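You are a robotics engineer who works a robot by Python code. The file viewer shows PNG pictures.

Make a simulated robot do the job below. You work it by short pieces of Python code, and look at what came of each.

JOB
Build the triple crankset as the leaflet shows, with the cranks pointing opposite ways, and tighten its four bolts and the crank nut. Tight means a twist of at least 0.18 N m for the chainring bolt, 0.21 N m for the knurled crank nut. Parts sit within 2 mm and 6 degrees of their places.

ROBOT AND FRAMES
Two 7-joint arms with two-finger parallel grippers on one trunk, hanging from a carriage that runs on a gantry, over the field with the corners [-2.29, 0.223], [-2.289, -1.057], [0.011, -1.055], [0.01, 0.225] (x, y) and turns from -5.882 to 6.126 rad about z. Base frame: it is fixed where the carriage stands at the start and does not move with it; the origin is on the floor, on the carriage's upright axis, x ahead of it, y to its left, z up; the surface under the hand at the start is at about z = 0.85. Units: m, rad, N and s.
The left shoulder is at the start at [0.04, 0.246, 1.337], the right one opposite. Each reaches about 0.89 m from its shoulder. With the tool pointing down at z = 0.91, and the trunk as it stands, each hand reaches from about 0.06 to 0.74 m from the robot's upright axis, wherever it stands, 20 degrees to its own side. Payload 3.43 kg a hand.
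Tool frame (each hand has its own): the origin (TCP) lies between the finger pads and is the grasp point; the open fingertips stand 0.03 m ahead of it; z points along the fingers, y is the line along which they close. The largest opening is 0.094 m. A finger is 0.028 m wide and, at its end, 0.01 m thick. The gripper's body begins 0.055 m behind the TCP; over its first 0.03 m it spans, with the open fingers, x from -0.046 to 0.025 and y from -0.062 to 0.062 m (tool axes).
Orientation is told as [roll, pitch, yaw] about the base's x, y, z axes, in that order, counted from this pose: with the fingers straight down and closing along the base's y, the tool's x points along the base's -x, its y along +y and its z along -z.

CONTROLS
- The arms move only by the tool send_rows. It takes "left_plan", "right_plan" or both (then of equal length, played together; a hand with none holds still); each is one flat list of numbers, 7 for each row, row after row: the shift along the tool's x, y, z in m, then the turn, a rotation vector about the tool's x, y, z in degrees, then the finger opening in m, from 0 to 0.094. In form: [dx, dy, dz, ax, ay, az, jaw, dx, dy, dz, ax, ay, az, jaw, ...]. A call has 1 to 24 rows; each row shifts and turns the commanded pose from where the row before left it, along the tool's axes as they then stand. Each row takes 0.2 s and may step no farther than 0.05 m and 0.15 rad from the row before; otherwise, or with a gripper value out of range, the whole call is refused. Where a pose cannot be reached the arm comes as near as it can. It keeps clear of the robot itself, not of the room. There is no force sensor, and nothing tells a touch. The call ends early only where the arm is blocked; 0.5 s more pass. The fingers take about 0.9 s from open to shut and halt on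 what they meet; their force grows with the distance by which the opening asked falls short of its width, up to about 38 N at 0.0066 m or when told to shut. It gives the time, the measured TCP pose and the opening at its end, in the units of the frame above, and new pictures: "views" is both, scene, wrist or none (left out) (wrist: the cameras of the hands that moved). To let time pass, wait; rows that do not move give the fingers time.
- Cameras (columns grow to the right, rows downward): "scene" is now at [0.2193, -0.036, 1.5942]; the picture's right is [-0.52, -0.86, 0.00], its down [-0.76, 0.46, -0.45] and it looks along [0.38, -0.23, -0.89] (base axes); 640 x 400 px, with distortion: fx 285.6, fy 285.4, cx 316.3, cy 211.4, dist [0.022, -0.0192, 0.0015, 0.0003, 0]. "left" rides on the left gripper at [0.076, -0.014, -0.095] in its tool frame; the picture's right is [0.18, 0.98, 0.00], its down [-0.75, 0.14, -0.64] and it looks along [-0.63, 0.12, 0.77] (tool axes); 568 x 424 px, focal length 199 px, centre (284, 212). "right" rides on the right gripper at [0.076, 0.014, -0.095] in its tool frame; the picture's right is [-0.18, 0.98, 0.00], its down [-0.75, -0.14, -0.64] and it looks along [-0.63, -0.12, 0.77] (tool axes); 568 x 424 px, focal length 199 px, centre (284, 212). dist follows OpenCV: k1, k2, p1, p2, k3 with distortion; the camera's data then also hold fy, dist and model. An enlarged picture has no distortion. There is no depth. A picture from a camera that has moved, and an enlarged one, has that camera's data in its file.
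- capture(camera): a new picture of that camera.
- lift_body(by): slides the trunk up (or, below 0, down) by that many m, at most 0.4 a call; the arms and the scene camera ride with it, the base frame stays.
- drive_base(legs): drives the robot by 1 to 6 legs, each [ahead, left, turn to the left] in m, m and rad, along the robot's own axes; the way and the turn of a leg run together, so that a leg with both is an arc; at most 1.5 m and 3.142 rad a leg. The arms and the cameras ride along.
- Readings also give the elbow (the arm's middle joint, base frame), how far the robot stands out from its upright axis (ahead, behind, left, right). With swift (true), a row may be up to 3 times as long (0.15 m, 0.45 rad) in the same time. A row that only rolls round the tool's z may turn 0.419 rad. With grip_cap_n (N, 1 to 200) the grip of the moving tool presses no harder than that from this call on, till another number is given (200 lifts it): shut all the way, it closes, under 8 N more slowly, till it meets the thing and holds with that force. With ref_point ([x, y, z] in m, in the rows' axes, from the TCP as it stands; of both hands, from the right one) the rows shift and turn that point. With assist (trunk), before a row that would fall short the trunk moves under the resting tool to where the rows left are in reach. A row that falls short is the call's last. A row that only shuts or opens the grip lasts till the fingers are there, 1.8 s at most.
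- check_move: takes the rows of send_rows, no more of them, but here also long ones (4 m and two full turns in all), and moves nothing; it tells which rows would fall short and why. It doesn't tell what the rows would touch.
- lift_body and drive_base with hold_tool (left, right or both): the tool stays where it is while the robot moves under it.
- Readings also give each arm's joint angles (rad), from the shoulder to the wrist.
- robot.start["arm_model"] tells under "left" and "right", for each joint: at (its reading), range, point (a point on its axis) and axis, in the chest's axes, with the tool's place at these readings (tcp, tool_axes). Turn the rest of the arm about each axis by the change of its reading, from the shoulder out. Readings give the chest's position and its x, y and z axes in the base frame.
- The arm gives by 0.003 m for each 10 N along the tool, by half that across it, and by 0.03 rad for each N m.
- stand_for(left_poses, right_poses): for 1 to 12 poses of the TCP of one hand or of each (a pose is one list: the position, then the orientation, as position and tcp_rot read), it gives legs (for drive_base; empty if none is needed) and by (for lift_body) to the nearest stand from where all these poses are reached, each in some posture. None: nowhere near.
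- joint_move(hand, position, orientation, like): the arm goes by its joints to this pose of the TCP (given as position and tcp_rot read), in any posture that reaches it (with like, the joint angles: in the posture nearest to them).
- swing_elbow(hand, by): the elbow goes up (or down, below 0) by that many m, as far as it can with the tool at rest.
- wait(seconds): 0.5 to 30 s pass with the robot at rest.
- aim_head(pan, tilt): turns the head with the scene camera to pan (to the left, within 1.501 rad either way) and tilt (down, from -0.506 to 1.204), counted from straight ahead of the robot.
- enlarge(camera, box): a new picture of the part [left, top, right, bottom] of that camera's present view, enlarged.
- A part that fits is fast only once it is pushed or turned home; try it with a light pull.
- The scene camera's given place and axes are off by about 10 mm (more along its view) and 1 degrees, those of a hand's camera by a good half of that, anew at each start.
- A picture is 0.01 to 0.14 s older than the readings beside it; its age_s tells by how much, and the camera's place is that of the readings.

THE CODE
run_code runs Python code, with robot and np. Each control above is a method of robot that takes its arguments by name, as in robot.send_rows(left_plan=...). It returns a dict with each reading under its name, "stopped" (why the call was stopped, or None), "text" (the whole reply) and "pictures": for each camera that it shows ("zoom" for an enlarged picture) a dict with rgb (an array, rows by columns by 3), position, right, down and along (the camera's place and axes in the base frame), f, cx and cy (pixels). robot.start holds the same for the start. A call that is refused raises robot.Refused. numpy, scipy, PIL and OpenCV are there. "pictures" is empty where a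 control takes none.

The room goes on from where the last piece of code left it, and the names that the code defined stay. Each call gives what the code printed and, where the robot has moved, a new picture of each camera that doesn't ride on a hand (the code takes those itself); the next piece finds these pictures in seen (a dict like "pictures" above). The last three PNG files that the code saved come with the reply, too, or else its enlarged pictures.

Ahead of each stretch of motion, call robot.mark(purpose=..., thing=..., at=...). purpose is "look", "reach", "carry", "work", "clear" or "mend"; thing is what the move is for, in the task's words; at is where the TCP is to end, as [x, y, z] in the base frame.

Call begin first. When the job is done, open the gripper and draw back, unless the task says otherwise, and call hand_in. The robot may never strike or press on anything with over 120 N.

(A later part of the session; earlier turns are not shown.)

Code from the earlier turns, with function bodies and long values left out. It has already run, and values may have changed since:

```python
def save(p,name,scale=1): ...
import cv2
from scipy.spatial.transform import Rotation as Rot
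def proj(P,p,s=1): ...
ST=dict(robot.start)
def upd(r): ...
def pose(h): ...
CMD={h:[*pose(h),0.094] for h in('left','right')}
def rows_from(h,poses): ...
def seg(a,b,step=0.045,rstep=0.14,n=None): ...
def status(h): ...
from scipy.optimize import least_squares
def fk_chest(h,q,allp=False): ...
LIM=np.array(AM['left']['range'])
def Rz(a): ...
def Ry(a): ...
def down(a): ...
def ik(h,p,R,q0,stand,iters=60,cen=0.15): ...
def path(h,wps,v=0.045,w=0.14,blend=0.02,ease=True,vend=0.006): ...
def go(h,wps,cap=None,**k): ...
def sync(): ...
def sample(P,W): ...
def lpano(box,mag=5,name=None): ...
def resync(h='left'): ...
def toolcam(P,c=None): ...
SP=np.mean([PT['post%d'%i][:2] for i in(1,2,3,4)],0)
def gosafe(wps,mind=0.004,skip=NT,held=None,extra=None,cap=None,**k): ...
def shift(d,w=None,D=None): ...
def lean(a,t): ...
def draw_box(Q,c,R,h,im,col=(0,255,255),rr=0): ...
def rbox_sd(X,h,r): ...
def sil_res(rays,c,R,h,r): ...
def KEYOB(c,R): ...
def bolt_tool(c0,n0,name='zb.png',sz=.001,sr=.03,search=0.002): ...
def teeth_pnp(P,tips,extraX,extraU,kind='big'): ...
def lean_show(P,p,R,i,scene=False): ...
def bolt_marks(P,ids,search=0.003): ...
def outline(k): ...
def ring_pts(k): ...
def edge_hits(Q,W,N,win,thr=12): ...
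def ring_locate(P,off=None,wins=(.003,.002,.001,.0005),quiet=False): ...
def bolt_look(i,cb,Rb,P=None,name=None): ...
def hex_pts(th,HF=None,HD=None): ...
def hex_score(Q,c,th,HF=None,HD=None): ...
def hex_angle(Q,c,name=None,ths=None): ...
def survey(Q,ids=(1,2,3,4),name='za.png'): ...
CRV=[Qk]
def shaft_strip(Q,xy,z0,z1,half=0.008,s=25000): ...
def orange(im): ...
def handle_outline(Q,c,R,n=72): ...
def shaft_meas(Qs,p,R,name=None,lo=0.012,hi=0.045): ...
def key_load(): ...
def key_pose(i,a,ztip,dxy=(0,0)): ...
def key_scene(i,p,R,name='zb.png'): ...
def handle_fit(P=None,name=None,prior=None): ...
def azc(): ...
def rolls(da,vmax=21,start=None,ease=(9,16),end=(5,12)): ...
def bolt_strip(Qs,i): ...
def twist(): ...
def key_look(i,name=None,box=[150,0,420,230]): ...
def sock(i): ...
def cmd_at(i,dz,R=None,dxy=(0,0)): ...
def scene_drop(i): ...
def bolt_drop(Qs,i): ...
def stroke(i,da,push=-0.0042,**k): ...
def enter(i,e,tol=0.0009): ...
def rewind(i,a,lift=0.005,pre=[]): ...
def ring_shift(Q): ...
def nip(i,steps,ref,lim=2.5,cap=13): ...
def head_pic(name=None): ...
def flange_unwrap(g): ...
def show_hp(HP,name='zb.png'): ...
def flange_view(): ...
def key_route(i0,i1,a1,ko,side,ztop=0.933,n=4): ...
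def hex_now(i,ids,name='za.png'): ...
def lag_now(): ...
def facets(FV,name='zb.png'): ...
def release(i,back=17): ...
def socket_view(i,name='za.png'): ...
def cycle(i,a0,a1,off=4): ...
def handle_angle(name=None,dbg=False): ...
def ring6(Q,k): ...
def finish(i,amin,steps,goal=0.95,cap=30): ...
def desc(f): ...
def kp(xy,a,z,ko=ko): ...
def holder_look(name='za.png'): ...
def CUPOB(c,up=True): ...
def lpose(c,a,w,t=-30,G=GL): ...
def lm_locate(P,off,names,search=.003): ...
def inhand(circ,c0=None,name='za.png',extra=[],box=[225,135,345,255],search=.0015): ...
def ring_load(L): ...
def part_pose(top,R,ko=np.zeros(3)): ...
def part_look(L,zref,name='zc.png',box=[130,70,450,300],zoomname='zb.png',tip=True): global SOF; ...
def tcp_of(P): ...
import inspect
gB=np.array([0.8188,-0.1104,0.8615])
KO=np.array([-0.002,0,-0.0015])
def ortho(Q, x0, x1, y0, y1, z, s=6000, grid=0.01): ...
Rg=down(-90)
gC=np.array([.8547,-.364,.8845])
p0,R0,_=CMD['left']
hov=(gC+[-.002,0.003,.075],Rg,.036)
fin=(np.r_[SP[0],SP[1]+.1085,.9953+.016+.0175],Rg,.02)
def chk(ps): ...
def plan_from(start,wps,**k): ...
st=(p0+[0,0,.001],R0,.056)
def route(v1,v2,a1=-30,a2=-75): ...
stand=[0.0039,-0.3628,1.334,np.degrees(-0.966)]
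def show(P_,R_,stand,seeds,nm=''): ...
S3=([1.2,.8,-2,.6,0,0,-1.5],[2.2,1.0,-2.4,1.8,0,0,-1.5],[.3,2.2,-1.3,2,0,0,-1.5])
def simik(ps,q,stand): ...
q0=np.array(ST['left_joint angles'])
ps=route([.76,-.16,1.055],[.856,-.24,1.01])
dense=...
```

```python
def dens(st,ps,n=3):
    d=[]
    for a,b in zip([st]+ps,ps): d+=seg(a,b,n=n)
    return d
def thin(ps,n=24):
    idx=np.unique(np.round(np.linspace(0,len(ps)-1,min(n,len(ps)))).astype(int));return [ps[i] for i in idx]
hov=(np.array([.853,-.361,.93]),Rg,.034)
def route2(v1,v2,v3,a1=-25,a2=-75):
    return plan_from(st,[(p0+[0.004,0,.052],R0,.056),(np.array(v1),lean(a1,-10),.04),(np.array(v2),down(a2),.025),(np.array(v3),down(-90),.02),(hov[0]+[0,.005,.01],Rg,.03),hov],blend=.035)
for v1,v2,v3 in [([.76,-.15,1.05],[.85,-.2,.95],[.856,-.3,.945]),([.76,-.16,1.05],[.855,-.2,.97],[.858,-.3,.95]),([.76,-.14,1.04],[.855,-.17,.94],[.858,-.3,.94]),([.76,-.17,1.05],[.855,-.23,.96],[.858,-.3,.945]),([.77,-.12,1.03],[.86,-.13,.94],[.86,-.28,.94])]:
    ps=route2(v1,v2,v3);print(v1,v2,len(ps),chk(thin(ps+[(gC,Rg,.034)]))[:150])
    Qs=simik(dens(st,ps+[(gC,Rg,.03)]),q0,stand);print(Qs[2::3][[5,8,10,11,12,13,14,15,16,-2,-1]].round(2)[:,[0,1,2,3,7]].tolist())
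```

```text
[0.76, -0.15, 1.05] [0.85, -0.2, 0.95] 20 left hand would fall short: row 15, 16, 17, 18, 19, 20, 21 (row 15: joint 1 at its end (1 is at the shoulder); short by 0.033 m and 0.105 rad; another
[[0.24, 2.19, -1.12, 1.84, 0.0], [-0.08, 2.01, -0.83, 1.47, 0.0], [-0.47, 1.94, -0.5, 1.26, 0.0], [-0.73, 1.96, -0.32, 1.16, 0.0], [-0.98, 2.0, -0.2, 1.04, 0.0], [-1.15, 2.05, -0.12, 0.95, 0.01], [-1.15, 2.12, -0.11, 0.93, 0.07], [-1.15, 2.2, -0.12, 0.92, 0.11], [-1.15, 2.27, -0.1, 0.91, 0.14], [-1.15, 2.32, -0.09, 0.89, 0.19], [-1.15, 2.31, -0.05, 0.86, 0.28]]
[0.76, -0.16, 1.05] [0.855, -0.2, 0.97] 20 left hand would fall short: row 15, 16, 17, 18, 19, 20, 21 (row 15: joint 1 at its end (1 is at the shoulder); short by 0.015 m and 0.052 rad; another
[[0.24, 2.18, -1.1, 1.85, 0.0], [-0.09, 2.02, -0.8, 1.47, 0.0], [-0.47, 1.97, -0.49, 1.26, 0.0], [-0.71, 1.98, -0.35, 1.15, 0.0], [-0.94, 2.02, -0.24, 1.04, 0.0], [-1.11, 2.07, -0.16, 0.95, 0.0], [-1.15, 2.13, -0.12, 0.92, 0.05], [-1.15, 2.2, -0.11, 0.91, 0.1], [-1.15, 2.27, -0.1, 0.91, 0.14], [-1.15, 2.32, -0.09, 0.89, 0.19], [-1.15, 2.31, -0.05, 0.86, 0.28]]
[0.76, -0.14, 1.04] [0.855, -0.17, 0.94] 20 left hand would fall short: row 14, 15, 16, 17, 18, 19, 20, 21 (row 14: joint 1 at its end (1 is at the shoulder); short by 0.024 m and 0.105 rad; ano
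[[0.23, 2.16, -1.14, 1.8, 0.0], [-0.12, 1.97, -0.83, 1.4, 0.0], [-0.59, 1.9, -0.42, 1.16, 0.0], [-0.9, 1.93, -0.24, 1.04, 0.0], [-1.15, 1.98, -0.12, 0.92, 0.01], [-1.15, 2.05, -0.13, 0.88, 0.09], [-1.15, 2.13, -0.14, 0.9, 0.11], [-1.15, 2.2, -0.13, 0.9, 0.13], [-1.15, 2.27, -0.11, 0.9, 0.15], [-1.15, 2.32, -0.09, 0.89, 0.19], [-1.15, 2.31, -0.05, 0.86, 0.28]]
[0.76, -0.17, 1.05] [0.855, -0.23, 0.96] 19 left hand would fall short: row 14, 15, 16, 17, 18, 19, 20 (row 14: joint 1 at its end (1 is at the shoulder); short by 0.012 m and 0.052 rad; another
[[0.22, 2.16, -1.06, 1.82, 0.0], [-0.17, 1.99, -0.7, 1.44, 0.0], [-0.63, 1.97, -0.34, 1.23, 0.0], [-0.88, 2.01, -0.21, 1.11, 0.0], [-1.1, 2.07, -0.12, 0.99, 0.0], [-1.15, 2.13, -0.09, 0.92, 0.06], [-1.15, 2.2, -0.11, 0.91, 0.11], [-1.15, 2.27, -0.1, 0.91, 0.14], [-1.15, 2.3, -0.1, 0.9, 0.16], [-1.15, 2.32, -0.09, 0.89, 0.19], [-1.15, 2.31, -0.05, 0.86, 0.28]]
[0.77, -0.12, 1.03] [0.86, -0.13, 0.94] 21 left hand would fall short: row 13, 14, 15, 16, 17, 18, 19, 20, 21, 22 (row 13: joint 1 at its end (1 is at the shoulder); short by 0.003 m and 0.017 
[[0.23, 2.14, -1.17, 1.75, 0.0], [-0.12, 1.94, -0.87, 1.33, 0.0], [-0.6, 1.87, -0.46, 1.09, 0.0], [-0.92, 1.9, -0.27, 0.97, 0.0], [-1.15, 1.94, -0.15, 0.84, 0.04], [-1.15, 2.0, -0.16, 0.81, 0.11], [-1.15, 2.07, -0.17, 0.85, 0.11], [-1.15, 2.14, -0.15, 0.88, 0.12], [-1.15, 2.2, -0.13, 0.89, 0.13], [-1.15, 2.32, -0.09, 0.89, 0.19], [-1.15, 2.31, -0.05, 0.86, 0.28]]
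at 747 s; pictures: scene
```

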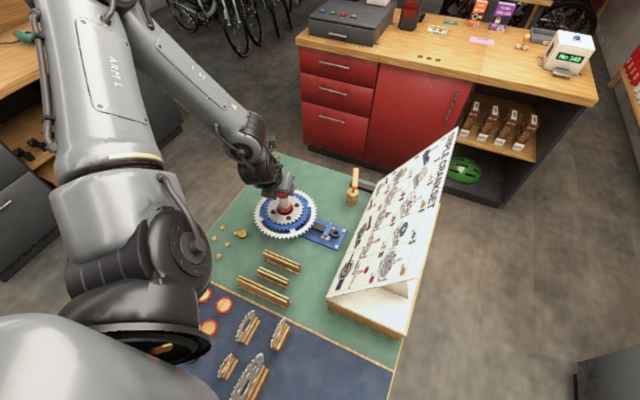

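```python
hov=(np.array([.853,-.361,.96]),Rg,.034)
ps=plan_from(st,[(p0+[0.004,0,.055],R0,.056),(np.array([.74,-.215,1.085]),lean(-25,-15),.045),(np.array([.85,-.335,1.05]),down(-85),.036),hov],blend=.035)
D=dens(st,ps+[(gC,Rg,.03)],2)
back=dens((gC,Rg,.03),plan_from((gC,Rg,.03),[(gC+[0,0,.05],Rg,0),(gC+[0,.02,.14],Rg,0),(np.array([.84,-.2,1.06]),Rg,0),(fin[0]+[0,0,.04],Rg,0),fin]),2)
for psi in (-55.3,-65,-72,-80):
  for dy in (0,-.06):
    for dz in (0,-.05,-.1,-.14):
        s=[.008,-.3628+dy,1.334+dz,psi]
        q=q0.copy()
        for u in np.linspace(0,1,6): q,e,m=ik('left',st[0],st[1],q,np.array(stand)+(np.array(s)-stand)*u,8,cen=0)
        Qs=simik(D+back,q,s);g=Qs[len(D)-1]
        print(psi,dy,dz,'maxerr %.3f'%Qs[:,7].max(),'grasp',g[:7].round(2),'maxstep %.2f'%np.abs(np.diff(Qs[:,:7],axis=0)).max(),'fin',Qs[-1,:7].round(1))
save(robot.start['pictures']['scene'],'s0.png',2)
```

```text
-55.3 0 0 maxerr 0.269 grasp [-1.15  2.31 -0.03  0.88 -0.08  0.77 -1.49] maxstep 0.09 fin [-0.2  2.3 -1.4  1.9  0.1  0.4 -2. ]
-55.3 0 -0.05 maxerr 0.173 grasp [-1.15  2.32 -0.07  0.91 -0.13  0.81 -1.52] maxstep 0.08 fin [-0.1  2.4 -1.4  1.9 -0.   0.5 -2.1]
-55.3 0 -0.1 maxerr 0.057 grasp [-1.15  2.34 -0.12  0.95 -0.2   0.85 -1.56] maxstep 0.11 fin [ 0.1  2.5 -1.4  2.  -0.3  0.6 -2.2]
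-55.3 0 -0.14 maxerr 0.042 grasp [-1.1   2.33 -0.1   0.99 -0.38  0.87 -1.69] maxstep 0.11 fin [ 0.4  2.5 -1.3  1.9 -0.7  0.6 -2.3]
-55.3 -0.06 0 maxerr 0.240 grasp [-1.15  2.22 -0.06  0.9  -0.07  0.76 -1.58] maxstep 0.08 fin [-0.1  2.3 -1.5  1.8  0.1  0.5 -2.1]
-55.3 -0.06 -0.05 maxerr 0.134 grasp [-1.15  2.25 -0.16  0.94 -0.06  0.8  -1.55] maxstep 0.10 fin [-0.   2.4 -1.6  1.8  0.   0.6 -2.2]
-55.3 -0.06 -0.1 maxerr 0.062 grasp [-1.15  2.23 -0.13  0.99 -0.31  0.82 -1.74] maxstep 0.14 fin [ 0.2  2.5 -1.5  1.8 -0.3  0.6 -2.3]
-55.3 -0.06 -0.14 maxerr 0.080 grasp [-1.03  2.2  -0.05  1.   -0.57  0.82 -1.93] maxstep 0.12 fin [ 0.5  2.5 -1.4  1.8 -0.8  0.6 -2.5]
-65 0 0 maxerr 0.191 grasp [-1.15  2.09 -0.1   0.93 -0.08  0.73 -1.54] maxstep 0.14 fin [ 0.1  2.3 -1.8  1.9  0.1  0.4 -2.1]
-65 0 -0.05 maxerr 0.062 grasp [-1.15  2.12 -0.22  0.99 -0.11  0.76 -1.55] maxstep 0.15 fin [ 0.1  2.4 -1.8  1.9  0.   0.5 -2.1]
-65 0 -0.1 maxerr 0.159 grasp [-1.    2.03 -0.07  1.02 -0.6   0.72 -1.93] maxstep 0.17 fin [ 0.7  2.6 -1.6  1.9 -0.8  0.5 -2.5]
-65 0 -0.14 maxerr 0.180 grasp [-0.91  1.96  0.11  0.97 -0.95  0.64 -2.18] maxstep 0.22 fin [ 1.1  2.6 -1.4  1.8 -1.4  0.4 -2.7]
-65 -0.06 0 maxerr 0.164 grasp [-1.15  2.01 -0.16  0.94 -0.05  0.72 -1.61] maxstep 0.18 fin [ 0.2  2.3 -1.9  1.8  0.1  0.5 -2.2]
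-65 -0.06 -0.05 maxerr 0.064 grasp [-1.15  2.1  -0.47  1.01  0.19  0.74 -1.4 ] maxstep 0.17 fin [-0.2  2.3 -1.9  1.8  0.6  0.5 -2. ]
-65 -0.06 -0.1 maxerr 0.131 grasp [-1.15  2.25 -0.84  1.02  0.72  0.67 -1.  ] maxstep 0.19 fin [-0.6  2.2 -2.   1.7  1.1  0.5 -1.7]
-65 -0.06 -0.14 maxerr 0.219 grasp [-1.15  2.31 -1.02  1.01  0.93  0.63 -0.85] maxstep 0.26 fin [-0.7  2.2 -2.1  1.7  1.3  0.5 -1.7]
-72 0 0 maxerr 0.131 grasp [-1.15  1.94 -0.18  0.95 -0.07  0.71 -1.57] maxstep 0.23 fin [ 0.2  2.3 -2.   1.8  0.2  0.4 -2.1]
-72 0 -0.05 maxerr 0.068 grasp [-1.15  2.08 -0.61  1.03  0.34  0.7  -1.23] maxstep 0.18 fin [-0.4  2.2 -2.   1.8  0.8  0.4 -1.8]
-72 0 -0.1 maxerr 0.111 grasp [-1.15  2.21 -0.92  1.04  0.76  0.64 -0.92] maxstep 0.19 fin [-0.7  2.2 -2.1  1.8  1.2  0.4 -1.7]
-72 0 -0.14 maxerr 0.217 grasp [-1.15  2.26 -1.09  1.04  0.97  0.59 -0.78] maxstep 0.30 fin [-0.7  2.2 -2.2  1.8  1.3  0.4 -1.7]
-72 -0.06 0 maxerr 0.089 grasp [-1.15  1.84 -0.24  0.94 -0.07  0.71 -1.67] maxstep 0.34 fin [ 0.2  2.2 -2.3  1.7  0.4  0.5 -2.1]
-72 -0.06 -0.05 maxerr 0.026 grasp [-1.09  1.99 -0.7   1.03  0.34  0.7  -1.33] maxstep 0.18 fin [-0.2  2.1 -2.3  1.7  0.9  0.5 -1.8]
-72 -0.06 -0.1 maxerr 0.043 grasp [-1.14  2.12 -0.99  1.04  0.77  0.63 -1.01] maxstep 0.13 fin [-0.5  2.  -2.3  1.6  1.2  0.4 -1.7]
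-72 -0.06 -0.14 maxerr 0.054 grasp [-1.15  2.18 -1.17  1.03  1.    0.57 -0.86] maxstep 0.12 fin [-0.5  2.  -2.4  1.6  1.4  0.4 -1.6]
-80 0 0 maxerr 0.000 grasp [-1.09  1.74 -0.38  0.95 -0.12  0.7  -1.66] maxstep 0.42 fin [ 0.1  2.1 -2.4  1.7  0.7  0.4 -1.9]
-80 0 -0.05 maxerr 0.017 grasp [-0.95  1.92 -0.86  1.06  0.34  0.69 -1.29] maxstep 0.18 fin [-0.2  2.1 -2.4  1.7  1.   0.4 -1.8]
-80 0 -0.1 maxerr 0.026 grasp [-1.02  2.04 -1.09  1.08  0.73  0.63 -1.01] maxstep 0.14 fin [-0.4  2.  -2.5  1.7  1.3  0.4 -1.7]
-80 0 -0.14 maxerr 0.028 grasp [-1.05  2.1  -1.25  1.07  0.97  0.58 -0.85] maxstep 0.12 fin [-0.4  2.  -2.5  1.7  1.4  0.4 -1.7]
-80 -0.06 0 maxerr 0.073 grasp [-0.72  1.67 -0.79  0.93 -0.07  0.71 -1.72] maxstep 0.29 fin [ 0.5  2.3 -2.6  1.6  0.3  0.6 -2.2]
-80 -0.06 -0.05 maxerr 0.050 grasp [-0.72  1.83 -1.08  1.04  0.31  0.7  -1.41] maxstep 0.16 fin [ 0.4  2.3 -2.6  1.6  0.5  0.6 -2.1]
-80 -0.06 -0.1 maxerr 0.042 grasp [-0.8   1.95 -1.24  1.08  0.64  0.67 -1.18] maxstep 0.13 fin [ 0.3  2.3 -2.6  1.6  0.6  0.7 -2. ]
-80 -0.06 -0.14 maxerr 0.033 grasp [-0.84  2.01 -1.36  1.08  0.86  0.64 -1.03] maxstep 0.11 fin [ 0.2  2.4 -2.6  1.6  0.7  0.7 -2. ]
at 747 s; pictures: s0.png
```

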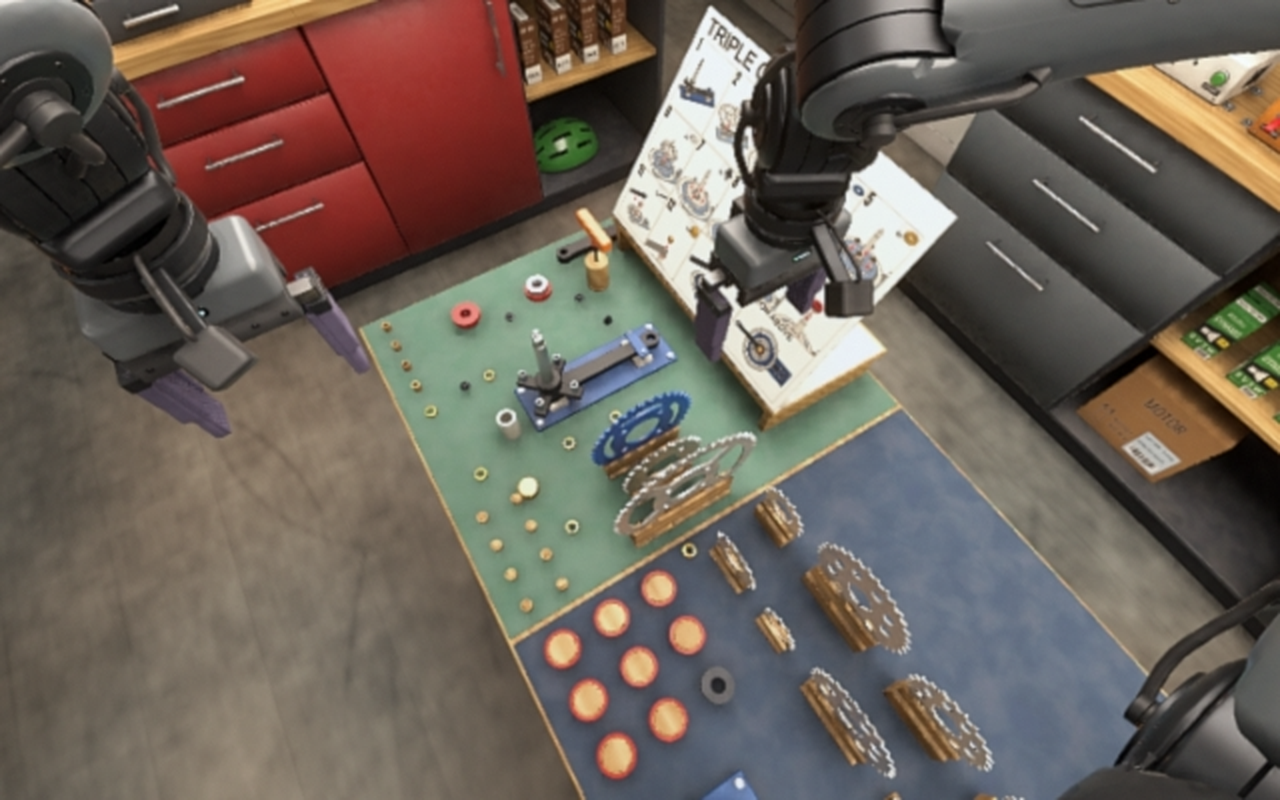

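```python
def simik2(ps,q,stand,cen=0.02):
    c,psi=np.array(stand[:3]),stand[3];Rc=Rz(psi);out=[];q=np.array(q,float);mid=LIM.mean(1);hw=(LIM[:,1]-LIM[:,0])/2
    for p,R,_ in ps:
        p=Rc.T@(p-c);R=Rc.T@R
        for it in range(6):
            pp,RR,pts,ax=fk_chest('left',q,True);e=np.r_[p-pp,0.3*cv2.Rodrigues(R@RR.T)[0].ravel()]
            J=np.vstack([np.cross(ax,pp-pts).T,0.3*ax.T]);W=np.ones(7)
            for _k in range(3):
                Jw=J*W;Ji=(W[:,None])*(Jw.T@np.linalg.inv(Jw@Jw.T+1e-5*np.eye(6)));u=(q-mid)/hw
                dq=Ji@e+((np.eye(7)-Ji@J)@(-u**5/hw*W))*(cen if it==0 else 0)
                bad=((q+dq<LIM[:,0])|(q+dq>LIM[:,1]))&(W>0)
                if not bad.any(): break
                W[bad]=0
            q=np.clip(q+dq,LIM[:,0],LIM[:,1])
        pp,RR=fk_chest('left',q);out.append(np.r_[q,np.linalg.norm(p-pp)+0.3*np.linalg.norm(cv2.Rodrigues(R@RR.T)[0])])
    return np.array(out)
hb=lpose(gB+KO+[0,0,.03],10,.062)
for cen in (0,.02,.1): print('cupB',cen,simik2(dens(st,plan_from(st,[(p0+[0.004,0,.052],R0,.042),(p0+[0.07,0.02,.06],R0,.055),(hb[0]+[-.02,-.005,.06],hb[1],.062),hb],blend=.03),2),q0,stand,cen)[-1].round(2))
B0=np.array([.0015,-.3631,0])
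def turned(P_,da,dz=0): return (B0+Rz(da)@(P_[0]-B0)+[0,0,dz],Rz(da)@P_[1],P_[2])
for da in (-18,-22,-26):
  for dz in (0,-.05):
    A1=(np.array([.835,-.30,1.06]),down(-85),.036);A0=turned(A1,-da,-dz)
    Q1=simik2(dens(st,plan_from(st,[(p0+[0.004,0,.055],R0,.056),A0],blend=.035),2),q0,stand)
    s=[.0039,-.3628,1.334+dz,stand[3]+da]
    Q2=simik2(dens(A1,plan_from(A1,[(np.array([.853,-.358,1.01]),Rg,.034),(gC,Rg,.034)]),2),Q1[-1,:7],s)
    Q3=simik2(back,Q2[-1,:7],s)
    print(da,dz,'A0',A0[0].round(3),Q1[-1].round(2),'| grasp',Q2[-1].round(2),'err %.3f step %.2f'%(Q2[:,7].max(),np.abs(np.diff(Q2[:,:7],axis=0)).max()),'| fin',Q3[-1].round(2),'%.3f'%Q3[:,7].max())
r=robot.capture(camera='right');save(r['pictures']['right'],'r.png',2)
```

```text
cupB 0 [ 0.26  1.76 -1.23  1.46 -0.35 -0.18 -0.53  0.  ]
cupB 0.02 [ 0.26  1.76 -1.23  1.46 -0.35 -0.18 -0.53  0.  ]
cupB 0.1 [ 0.29  1.76 -1.25  1.46 -0.36 -0.18 -0.54  0.  ]
-18 0 A0 [ 0.775 -0.046  1.06 ] [-0.2   2.1  -1.08  1.31 -0.32  0.77 -1.75  0.  ] | grasp [-1.14  1.97 -0.5   1.01  0.02  0.86 -1.51  0.1 ] err 0.187 step 1.45 | fin [ 0.02  2.2  -2.09  1.81  0.44  0.42 -2.    0.  ] 0.078
-18 -0.05 A0 [ 0.775 -0.046  1.11 ] [-0.17  2.21 -1.12  1.34 -0.3   0.85 -1.74  0.  ] | grasp [-0.96  1.9  -0.38  1.02 -0.26  0.72 -1.73  0.  ] err 0.000 step 0.09 | fin [ 0.29  2.45 -2.04  1.86  0.03  0.54 -2.2   0.  ] 0.000
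-22 0 A0 [0.751 0.008 1.06 ] [-0.08  2.11 -1.29  1.32 -0.23  0.78 -1.72  0.  ] | grasp [-1.13  1.79 -0.32  0.96 -0.15  0.75 -1.67  0.03] err 0.028 step 0.24 | fin [ 0.25  2.24 -2.27  1.78  0.34  0.46 -2.07  0.  ] 0.005
-22 -0.05 A0 [0.751 0.008 1.11 ] [-0.07  2.21 -1.3   1.35 -0.22  0.85 -1.71  0.  ] | grasp [-0.7   1.82 -0.62  1.03 -0.31  0.71 -1.79  0.  ] err 0.000 step 0.07 | fin [ 0.31  2.43 -2.19  1.82  0.13  0.56 -2.18  0.  ] 0.000
-26 0 A0 [0.723 0.059 1.06 ] [ 0.03  2.11 -1.49  1.32 -0.14  0.79 -1.69  0.  ] | grasp [-0.25  1.51 -0.66  0.74 -0.8   0.57 -2.3   0.  ] err 0.000 step 0.21 | fin [ 0.39  2.27 -2.44  1.73  0.34  0.48 -2.1   0.  ] 0.000
-26 -0.05 A0 [0.723 0.059 1.11 ] [ 0.03  2.21 -1.48  1.34 -0.15  0.86 -1.7   0.  ] | grasp [-0.35  1.78 -1.01  1.04 -0.27  0.71 -1.79  0.  ] err 0.000 step 0.05 | fin [ 0.36  2.42 -2.35  1.78  0.22  0.58 -2.16  0.  ] 0.000
at 747 s; pictures: r.png
```

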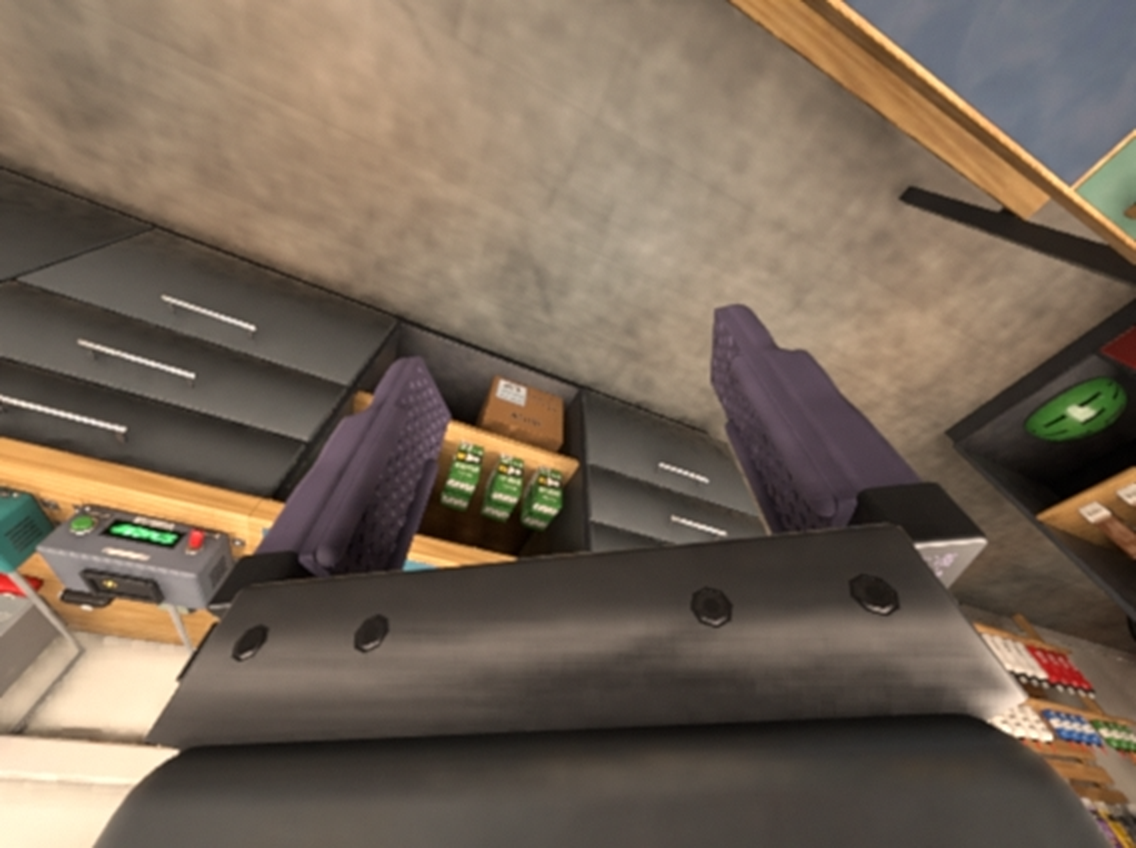

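```python
def restand(P_,q,s0,s1,n=12):
    for u in np.linspace(0,1,n):
        o=simik2([P_],q,np.array(s0)+(np.array(s1)-s0)*u)[-1];q=o[:7]
    return o
for V in [(np.array([.76,-.23,1.11]),down(-40),.04),(np.array([.83,-.30,1.11]),down(-80),.036)]:
  for da in (-20,-24):
    Q1=simik2(dens(st,plan_from(st,[(p0+[0.004,0,.055],R0,.056),V],blend=.035),2),q0,stand)
    s1=[.0039,-.3628,1.334,stand[3]+da];o=restand(V,Q1[-1,:7],stand,s1);s=[.0039,-.3628,1.284,stand[3]+da]
    A1=(V[0]-[0,0,.05],V[1],V[2])
    Q2=simik2(dens(A1,plan_from(A1,[(np.array([.853,-.345,1.04]),Rg,.034),(np.array([.853,-.36,.98]),Rg,.034),(gC,Rg,.034)]),2),o[:7],s)
    Q3=simik2(back,Q2[-1,:7],s)
    nut=(np.array([.5132,-.0658,.882]),down(0),.04)
    Q4=simik2(dens(fin,plan_from(fin,[(fin[0]+[0,0,.05],Rg,.04),(nut[0]+[0,0,.15],down(0),.04),nut,(nut[0]+[0,0,.17],down(0),.04),(np.r_[SP,1.06],down(60),.03),(np.r_[SP,1.04],down(60),.03)]),2),Q3[-1,:7],s)
    print(V[0],da,Q1[-1].round(2),o.round(2),'| grasp',Q2[-1].round(2),'err %.3f step %.2f'%(Q2[:,7].max(),np.abs(np.diff(Q2[:,:7],axis=0)).max()),'| fin',Q3[-1].round(2),'%.3f'%Q3[:,7].max(),'| nut',Q4[-1].round(2),'%.3f'%Q4[:,7].max(),Q4[:,:7].min(0).round(2),Q4[:,:7].max(0).round(2))
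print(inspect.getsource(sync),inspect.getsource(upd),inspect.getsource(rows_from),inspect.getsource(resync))
```

```text
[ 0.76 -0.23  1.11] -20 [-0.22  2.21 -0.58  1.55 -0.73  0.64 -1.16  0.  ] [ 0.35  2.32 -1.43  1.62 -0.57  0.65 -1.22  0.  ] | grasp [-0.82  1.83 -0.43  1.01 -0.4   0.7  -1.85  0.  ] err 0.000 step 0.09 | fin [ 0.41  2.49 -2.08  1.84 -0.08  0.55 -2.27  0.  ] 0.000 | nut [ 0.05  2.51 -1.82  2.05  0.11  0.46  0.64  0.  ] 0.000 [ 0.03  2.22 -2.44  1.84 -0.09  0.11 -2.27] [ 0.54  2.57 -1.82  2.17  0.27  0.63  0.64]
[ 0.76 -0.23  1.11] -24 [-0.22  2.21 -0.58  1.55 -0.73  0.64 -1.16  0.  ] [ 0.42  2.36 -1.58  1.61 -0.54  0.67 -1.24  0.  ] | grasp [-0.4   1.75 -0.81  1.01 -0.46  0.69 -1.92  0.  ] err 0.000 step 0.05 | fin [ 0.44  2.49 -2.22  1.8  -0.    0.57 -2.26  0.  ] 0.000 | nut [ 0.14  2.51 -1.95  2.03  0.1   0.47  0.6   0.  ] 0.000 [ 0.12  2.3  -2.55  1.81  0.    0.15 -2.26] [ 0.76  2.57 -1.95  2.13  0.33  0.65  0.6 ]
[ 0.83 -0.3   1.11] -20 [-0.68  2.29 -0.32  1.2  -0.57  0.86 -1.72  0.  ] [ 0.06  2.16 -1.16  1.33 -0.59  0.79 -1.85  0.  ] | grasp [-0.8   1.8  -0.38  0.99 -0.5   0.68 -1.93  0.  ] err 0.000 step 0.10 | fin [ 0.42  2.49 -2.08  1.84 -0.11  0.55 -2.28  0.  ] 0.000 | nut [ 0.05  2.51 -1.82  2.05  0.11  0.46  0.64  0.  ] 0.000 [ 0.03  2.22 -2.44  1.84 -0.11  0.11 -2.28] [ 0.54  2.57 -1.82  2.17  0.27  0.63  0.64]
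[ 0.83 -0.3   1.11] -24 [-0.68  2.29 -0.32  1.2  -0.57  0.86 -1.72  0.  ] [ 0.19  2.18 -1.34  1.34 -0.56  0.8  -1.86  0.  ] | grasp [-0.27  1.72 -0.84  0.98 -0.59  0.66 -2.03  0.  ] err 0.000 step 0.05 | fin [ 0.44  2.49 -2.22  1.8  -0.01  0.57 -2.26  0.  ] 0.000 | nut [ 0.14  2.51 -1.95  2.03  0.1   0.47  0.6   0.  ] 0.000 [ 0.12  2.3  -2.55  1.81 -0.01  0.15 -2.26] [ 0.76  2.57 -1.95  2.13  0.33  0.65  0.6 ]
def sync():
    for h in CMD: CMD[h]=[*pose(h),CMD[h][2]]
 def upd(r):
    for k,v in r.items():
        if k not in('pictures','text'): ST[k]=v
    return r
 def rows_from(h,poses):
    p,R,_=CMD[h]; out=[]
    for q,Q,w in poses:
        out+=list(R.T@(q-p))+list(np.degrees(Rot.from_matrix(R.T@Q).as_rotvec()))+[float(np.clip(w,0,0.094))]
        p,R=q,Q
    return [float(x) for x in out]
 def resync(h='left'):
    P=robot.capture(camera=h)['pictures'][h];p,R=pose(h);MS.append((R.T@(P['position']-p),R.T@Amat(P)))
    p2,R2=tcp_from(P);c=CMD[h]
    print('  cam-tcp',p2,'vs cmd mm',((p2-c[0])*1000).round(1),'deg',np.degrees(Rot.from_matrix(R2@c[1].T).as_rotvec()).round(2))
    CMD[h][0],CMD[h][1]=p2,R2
at 747 s; pictures: none, as the robot has not moved
```

```python
p0,R0,_=CMD['left']
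robot.mark(purpose='clear',thing='bearing cup',at=list(p0+[0.004,0,.055]))
go('left',[shift([0,0,0.0015],w=.058)],ease=False)
V=(np.array([.83,-.295,1.11]),down(-80),.036)
robot.mark(purpose='reach',thing='left crank',at=list(V[0]))
gosafe([(p0+[0.004,0,.058],R0,.058),(np.array([.72,-.22,1.105]),lean(-30,-14),.046),V],blend=.035)
CRV2=lpano([60,0,520,290],4,'zc.png')
```

```text
left t 747.9 pos [ 0.6168 -0.1611  1.0135] rpy deg [   0.3   30.1 -170.2] w 0.058 | err mm [2.3 1.6 0.3] deg [-0.23 -0.12 -0.37] q [0.351, 2.208, -1.349, 2.304, -0.365, -0.529, -0.312] stop None
  clearance mm: finger/cupBseat 5.7@0, finger/spindle 18.4@2, finger/thread 20.4@4, finger/sleeveseat 20.5@0
left t 752.1 pos [ 0.833  -0.2936  1.1111] rpy deg [  0.2   0.2 100. ] w 0.0359 | err mm [3.  1.4 1.1] deg [-0.27  0.19  0.04] q [-0.682, 2.321, -0.412, 1.211, -0.433, 0.897, -1.641] stop None
at 752 s; pictures: scene, zc.png
```

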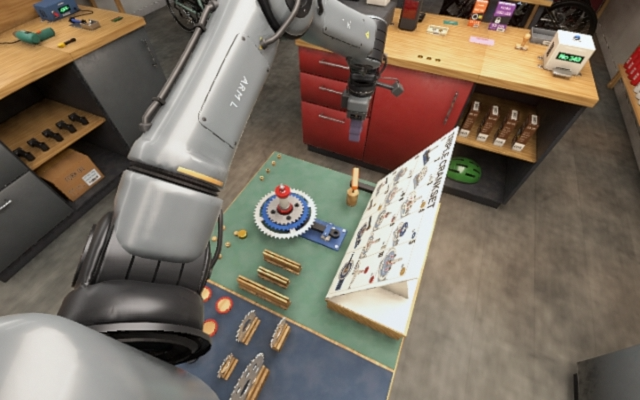

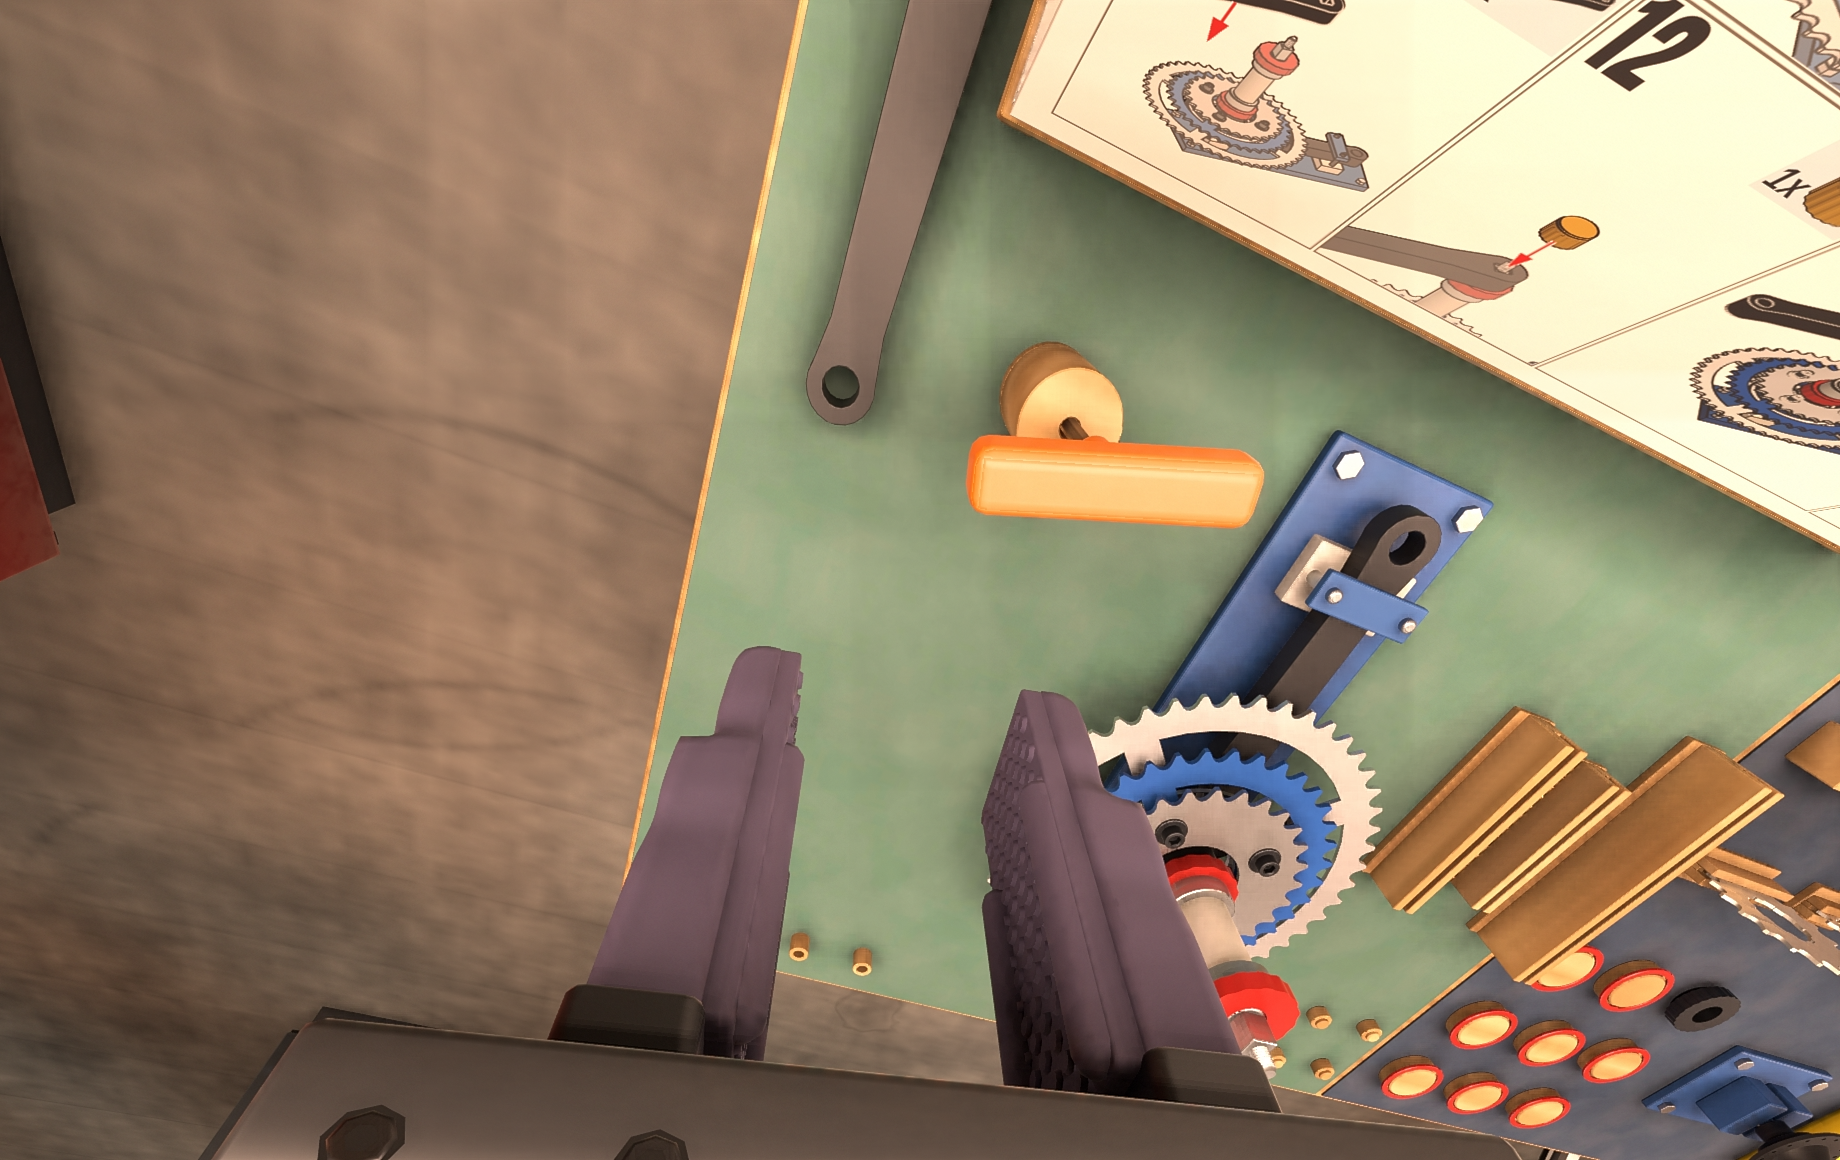

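```python
robot.mark(purpose='reach',thing='left crank',at=[.833,-.294,1.06])
r=upd(robot.drive_base(legs=[[0,0,-0.40]],hold_tool='left'));print(r['text'][:900]);status('left')
if not r['stopped']:
    r=upd(robot.lift_body(by=-0.05));print(r['text'][:900]);status('left')
```

```text
time: 756.0
left_position: [0.8317, -0.2889, 1.1116]
left_tcp_rot: [0.0, 0.002, 1.745]
left_width: 0.0356
left_joint angles: [0.054, 2.197, -1.34, 1.344, -0.361, 0.841, -1.744]
left_elbow: [0.5408, -0.2876, 1.5055]
right_position: [-0.2553, -0.7156, 1.2097]
right_tcp_rot: [0.001, 0.001, -1.36]
right_width: 0.094
right_joint angles: [-0.216, 1.983, 0.646, 2.506, -1.457, 0.555, 2.716]
right_elbow: [-0.512, -0.5712, 1.477]
trunk travel left (down, up): [-0.646, 0.135]
robot x, y, heading: [-0.0009, -0.3632, -1.358]
stands out: [0.343, 0.094, 0.875, 0.626]
chest position: [0.0038, -0.3628, 1.3339]
chest axes: [[0.2099, -0.9777, 0.0], [0.9777, 0.2099, 0.0], [0.0, 0.0, 1.0]]
head pan, tilt: [1.398, 0.922]
left t 756.0 pos [ 0.8317 -0.2889  1.1116] rpy deg [  0.    0.1 100. ] w 0.0356 | err mm [1.7 6.1 1.6] deg [-0.11 -0.02 -0.02] q [0.054, 2.197, -1.34, 1.344, -0.361, 0.841, -1.744] stop None
time: 757.2
left_position: [0.832, -0.2886, 1.0611]
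left_tcp_rot: [0.0, 0.002, 1.745]
left_width: 0.0356
left_joint angles: [0.054, 2.196, -1.339, 1.344, -0.363, 0.84, -1.745]
left_elbow: [0.5372, -0.288, 1.4572]
right_position: [-0.2556, -0.7168, 1.1602]
right_tcp_rot: [0.001, -0.001, -1.36]
right_width: 0.094
right_joint angles: [-0.216, 1.981, 0.648, 2.506, -1.459, 0.555, 2.716]
right_elbow: [-0.5132, -0.5723, 1.4284]
trunk travel left (down, up): [-0.596, 0.185]
robot x, y, heading: [-0.0009, -0.3632, -1.358]
stands out: [0.343, 0.094, 0.875, 0.626]
chest position: [0.0047, -0.3634, 1.2834]
chest axes: [[0.2098, -0.9777, 0.0], [0.9777, 0.2098, 0.0], [0.0, 0.0, 1.0]]
head pan, tilt: [1.398, 0.922]
left t 757.2 pos [ 0.832  -0.2886  1.0611] rpy deg [  0.    0.1 100. ] w 0.0356 | err mm [  2.    6.4 -48.9] deg [-0.11 -0.02 -0.02] q [0.054, 2.196, -1.339, 1.344, -0.363, 0.84, -1.745] stop None
at 757 s; pictures: scene
```

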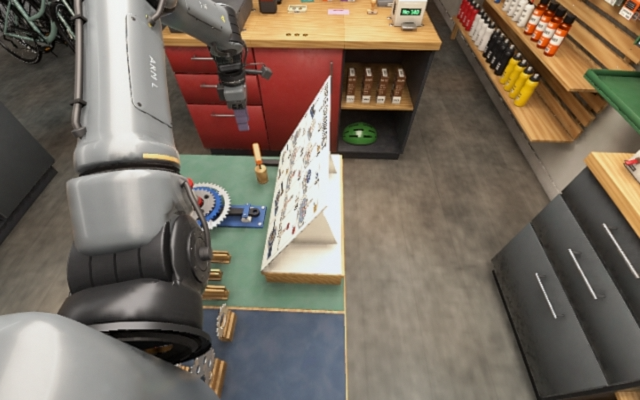

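```python
stand=[.0047,-.3634,1.2834,np.degrees(-1.358)]
CMD['left']=[np.array([.830,-.290,1.060]),down(-80),.036]
# crank frame: origin square-hole centre on top face, x toward pedal, z up
def crank_edges(m):
    rh,w1,k1,w2,k2,rp,hp,L=m;W=[];N=[];T=[]
    def line(a,b,n,s,tag):
        a,b=np.array(a),np.array(b);d=(b-a)/np.linalg.norm(b-a)
        for t in np.linspace(.08,.92,n):
            q=a+(b-a)*t;W.append([q[0],s*q[1],0]);N.append([-d[1],s*d[0],0]);T.append(tag)
    for s in(1,-1):
        line([0,rh],[k1,w1],24,s,0);line([k1,w1],[k2,w2],50,s,1);line([k2,w2],[L,rp],10,s,2)
    for a in np.radians(np.linspace(-80,80,16)): W.append([L+rp*np.cos(a),rp*np.sin(a),0]);N.append([np.cos(a),np.sin(a),0]);T.append(3)
    for a in np.radians(np.linspace(100,260,16)): W.append([rh*np.cos(a),rh*np.sin(a),0]);N.append([np.cos(a),np.sin(a),0]);T.append(4)
    for a in np.radians(np.arange(0,360,15)): W.append([L+hp*np.cos(a),hp*np.sin(a),0]);N.append([-np.cos(a),-np.sin(a),0]);T.append(5)
    return np.array(W),np.array(N),np.array(T)
def dark_hits(Q,W,N,Z,win,thr=5):
    """sub-pixel place of the step where the crank's top face ends (brightness falls going outward)"""
    uv=proj(Q,W);H,Wd=Q['rgb'].shape[:2];vis=((W-Q['position'])@Q['along']>0.02)&(uv>8).all(1)&(uv[:,0]<Wd-8)&(uv[:,1]<H-8)
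    idx=np.nonzero(vis)[0];W,N=W[vis],N[vis]
    if not len(W): return idx,np.zeros((0,2)),np.zeros((0,2))
    d=np.maximum(np.linalg.norm(W-Q['position'],axis=1)/Q['f']*.7,.00008)[:,None,None];t=np.linspace(-win,win,41);S=W[:,None]+t[None,:,None]*N[:,None]
    v=(sample(Q,S-d*N[:,None])-sample(Q,S+d*N[:,None]))[...,0];kk=v.argmax(1);n=np.arange(len(W));ok=(kk>0)&(kk<40)&(v[n,kk]>thr);kk=np.clip(kk,1,39)
    y0,y1,y2=v[n,kk-1],v[n,kk],v[n,kk+1];o=t[kk]+.5*(y0-y2)/(y0-2*y1+y2-1e-9)*(t[1]-t[0])
    uv=proj(Q,W+o[:,None]*N);tg=proj(Q,W+1e-4*np.cross(Z,N))-proj(Q,W);nn=np.stack([-tg[:,1],tg[:,0]],1);nn/=np.linalg.norm(nn,axis=1)[:,None]
    return idx[ok],uv[ok],nn[ok]
CM=np.array([.0178,.0118,.040,.0098,.150,.0128,.0071,.170])
res=[]
for Q in CRV:
    x=np.r_[.8547,-.4726,90.,CM]
    for win in(.0012,.0007,.0005):
        def world(x):
            W,N,T=crank_edges(x[3:]);R_=Rz(x[2]);return W@R_.T+[x[0],x[1],.8671],N@R_.T
        W,N=world(x);idx,uv,nn=dark_hits(Q,W,N,[0,0,1.],win)
        s=least_squares(lambda x:((proj(Q,world(x)[0][idx])-uv)*nn).sum(1),x,loss='cauchy',f_scale=.4,x_scale=np.r_[1e-3,1e-3,1,np.ones(8)*1e-3]);x=s.x
    print(x[:3].round(4),(x[3:]*1000).round(2),len(idx),np.median(np.abs(s.fun)).round(2));res.append(x)
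```

```text
[ 0.855  -0.4721 90.0949] [ 17.39  11.64  39.48   9.63 149.6   12.51   6.98 169.35] 212 0.12
[ 0.8549 -0.4716 90.1151] [ 17.34  11.62  39.08   9.62 149.47  12.49   6.99 169.26] 222 0.09
at 757 s; pictures: none, as the robot has not moved
```

```python
CM=np.mean([r_[3:]*.170/r_[-1] for r_ in res],0);print(CM*1000)
CW,CN,CT=crank_edges(CM)
def crank_fit(G,c0,R0_,wins=(.003,.0015,.0007,.0005),sig=(.005,.005,.005,.05,.05,.05),name='za.png',piv=np.array([.1085,0,0]),tags=None,scale=None):
    """pose (c: square-hole centre on top face, R) of the crank in the tool frame"""
    T=toolcam(G);T['flt']=cv2.GaussianBlur(T['rgb'].astype(np.float32),(0,0),0.7);x=np.zeros(6);sig=np.array(sig)
    use=np.ones(len(CW),bool) if tags is None else np.isin(CT,tags)
    def po(x):
        R_=R0_@Rot.from_rotvec(x[3:]).as_matrix();return c0+R0_@(piv+x[:3])-R_@piv,R_
    for win in wins:
        c,R_=po(x);idx,uv,nn=dark_hits(T,CW[use]@R_.T+c,CN[use]@R_.T,R_[:,2],win);Wm=CW[use][idx];sg=max(.4,win/5*T['f']/.14)
        def f(x):
            c,R_=po(x);return np.r_[((proj(T,Wm@R_.T+c)-uv)*nn).sum(1)/sg,x/sig]
        s=least_squares(f,x,loss='cauchy',x_scale=np.repeat([1e-3,1e-2],3));x=s.x
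    c,R_=po(x);e=np.abs(s.fun[:-6])*sg
    im=T['rgb'].copy()
    for u,g in zip(proj(T,Wm@R_.T+c),e<.8): cv2.circle(im,(int(round(u[0]*16)),int(round(u[1]*16))),20,(0,255,0) if g else (255,0,0),-1,cv2.LINE_AA,4)
    save({'rgb':im},name,scale or min(1,1500/im.shape[1]))
    print('  crank hole in tool mm',(c*1000).round(2),'change mm',(x[:3]*1000).round(2),'deg',np.degrees(x[3:]).round(2),'edges %d/%d'%((e<.8).sum(),len(e)),np.bincount(CT[use][idx][e<.8],minlength=6))
    return c,R_
CRW=(np.array([.8549,-.4725,.8671]),Rz(90.1))
def crank_locate(box=[170,0,400,280],mag=5,p=None,R=None,**k):
    G=lpano(box,mag)
    if p is None: p,R=pose('left')
    c,Rc=crank_fit(G,R.T@(CRW[0]-p),R.T@CRW[1],**k)
    Rt=CRW[1]@Rc.T;pt=CRW[0]-Rt@c;cm=CMD['left']
    print('  true tcp',pt,'- cmd mm',((pt-cm[0])*1000).round(2),'deg',np.degrees(Rot.from_matrix(Rt@cm[1].T).as_rotvec()).round(2));return pt,Rt,c,Rc
pt,Rt,c,Rc=crank_locate(wins=(.006,.003,.0015,.0008),sig=(.005,.005,.003,.004,.004,.02))
```

```text
[ 17.4329  11.6776  39.4443   9.6674 150.1486  12.5517   7.0155 170.    ]
  crank hole in tool mm [185.02   7.77 196.45] change mm [-0.06 -1.69 -2.19] deg [-0.    0.06 -0.06] edges 129/129 [ 0 69 20 16  0 24]
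  true tcp [ 0.8302 -0.2888  1.0634] - cmd mm [0.24 1.24 3.36] deg [-0.06 -0.02  0.04]
at 757 s; pictures: za.png
```

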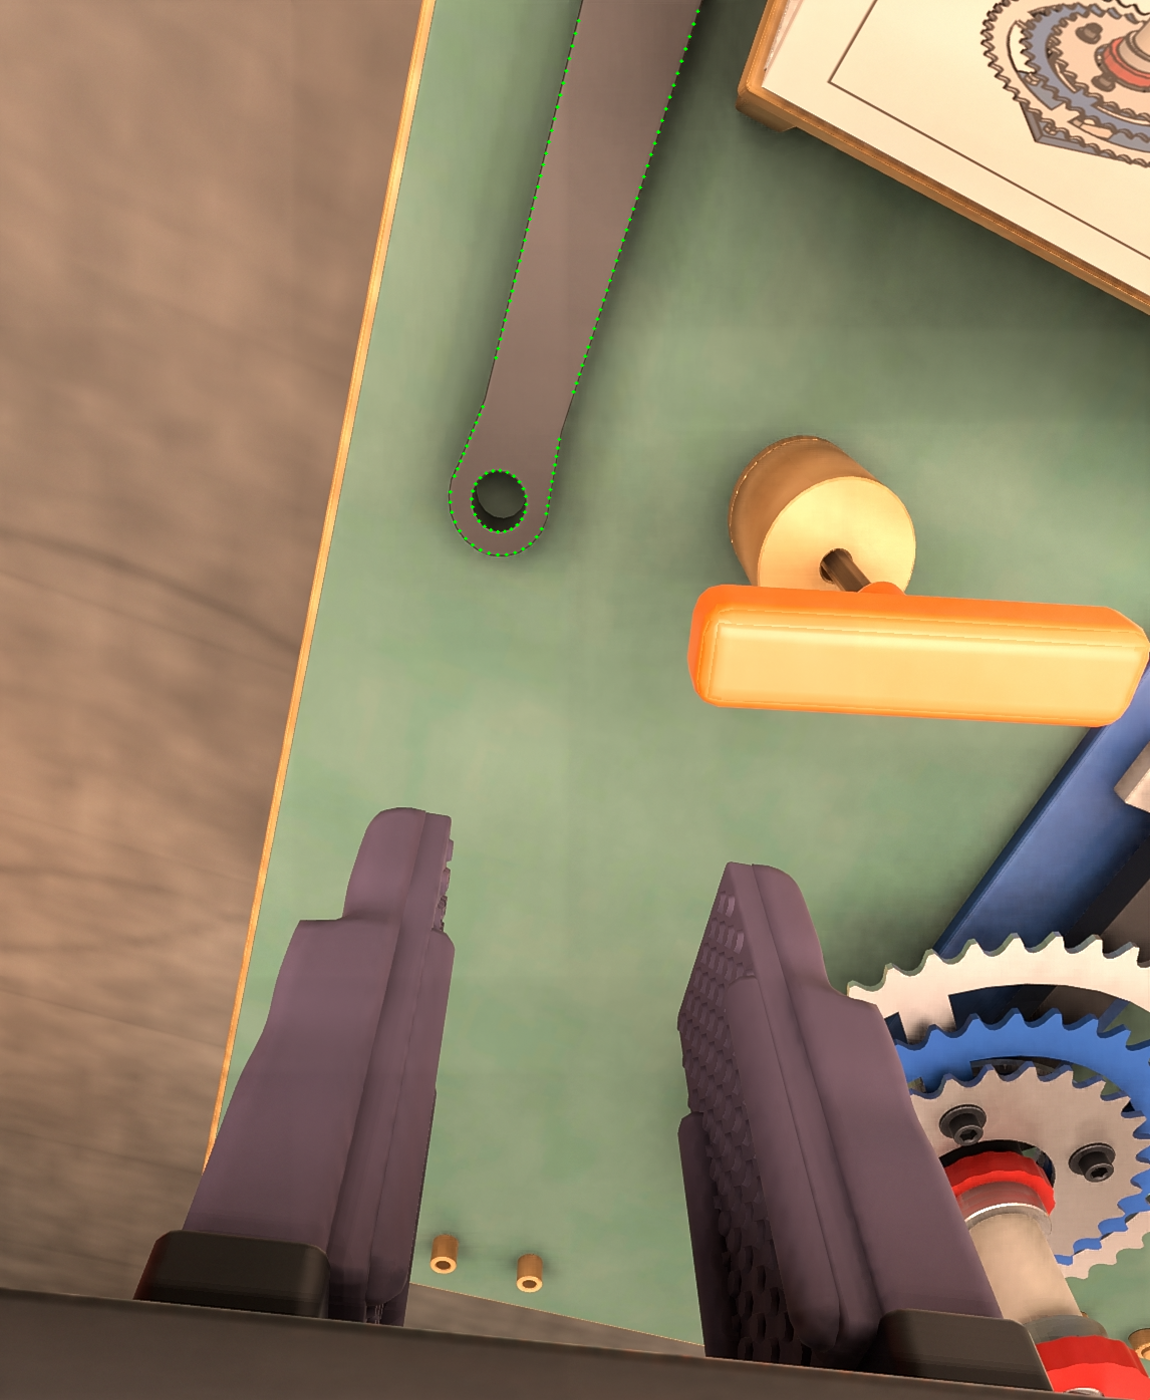

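```python
Rg=down(-89.9);ko=np.array([-.0003,-.001,-.0025])
gC=np.array([.8547,-.364,.8840])
hov=(gC+ko+[0,.002,.04],Rg,.034)
robot.mark(purpose='reach',thing='left crank',at=list(gC))
gosafe([(np.array([.8545,-.352,1.02]),Rg,.034),(np.array([.8545,-.361,.97]),Rg,.034),hov],blend=.03,v=.035)
pt,Rt,c,Rc=crank_locate(wins=(.005,.003,.0015,.0007),sig=(.005,.005,.003,.01,.01,.02),box=[150,0,450,280])
print(chk([shift([0,0,-.04])]))
```

```text
clearance mm: bump/key 8.7@15, finger/easel 9.9@15, body/key 11.8@15, finger/board 12.0@15
left t 759.3 pos [ 0.8567 -0.3615  0.9238] rpy deg [-0.2  0.  90.1] w 0.034 | err mm [2.3 1.5 2.3] deg [ 0.   -0.17  0.03] q [-0.4, 1.873, -0.876, 1.093, -0.361, 0.731, -1.829] stop None
  crank hole in tool mm [110.31   0.19  57.41] change mm [ 0.69 -1.94 -0.83] deg [-0.11  0.06  0.05] edges 162/178 [29 94 20  5  0 14]
  true tcp [ 0.8549 -0.3623  0.9246] - cmd mm [0.47 0.75 3.13] deg [ 0.06 -0.07 -0.02]
every row is in reach
at 759 s; pictures: scene, za.png
```

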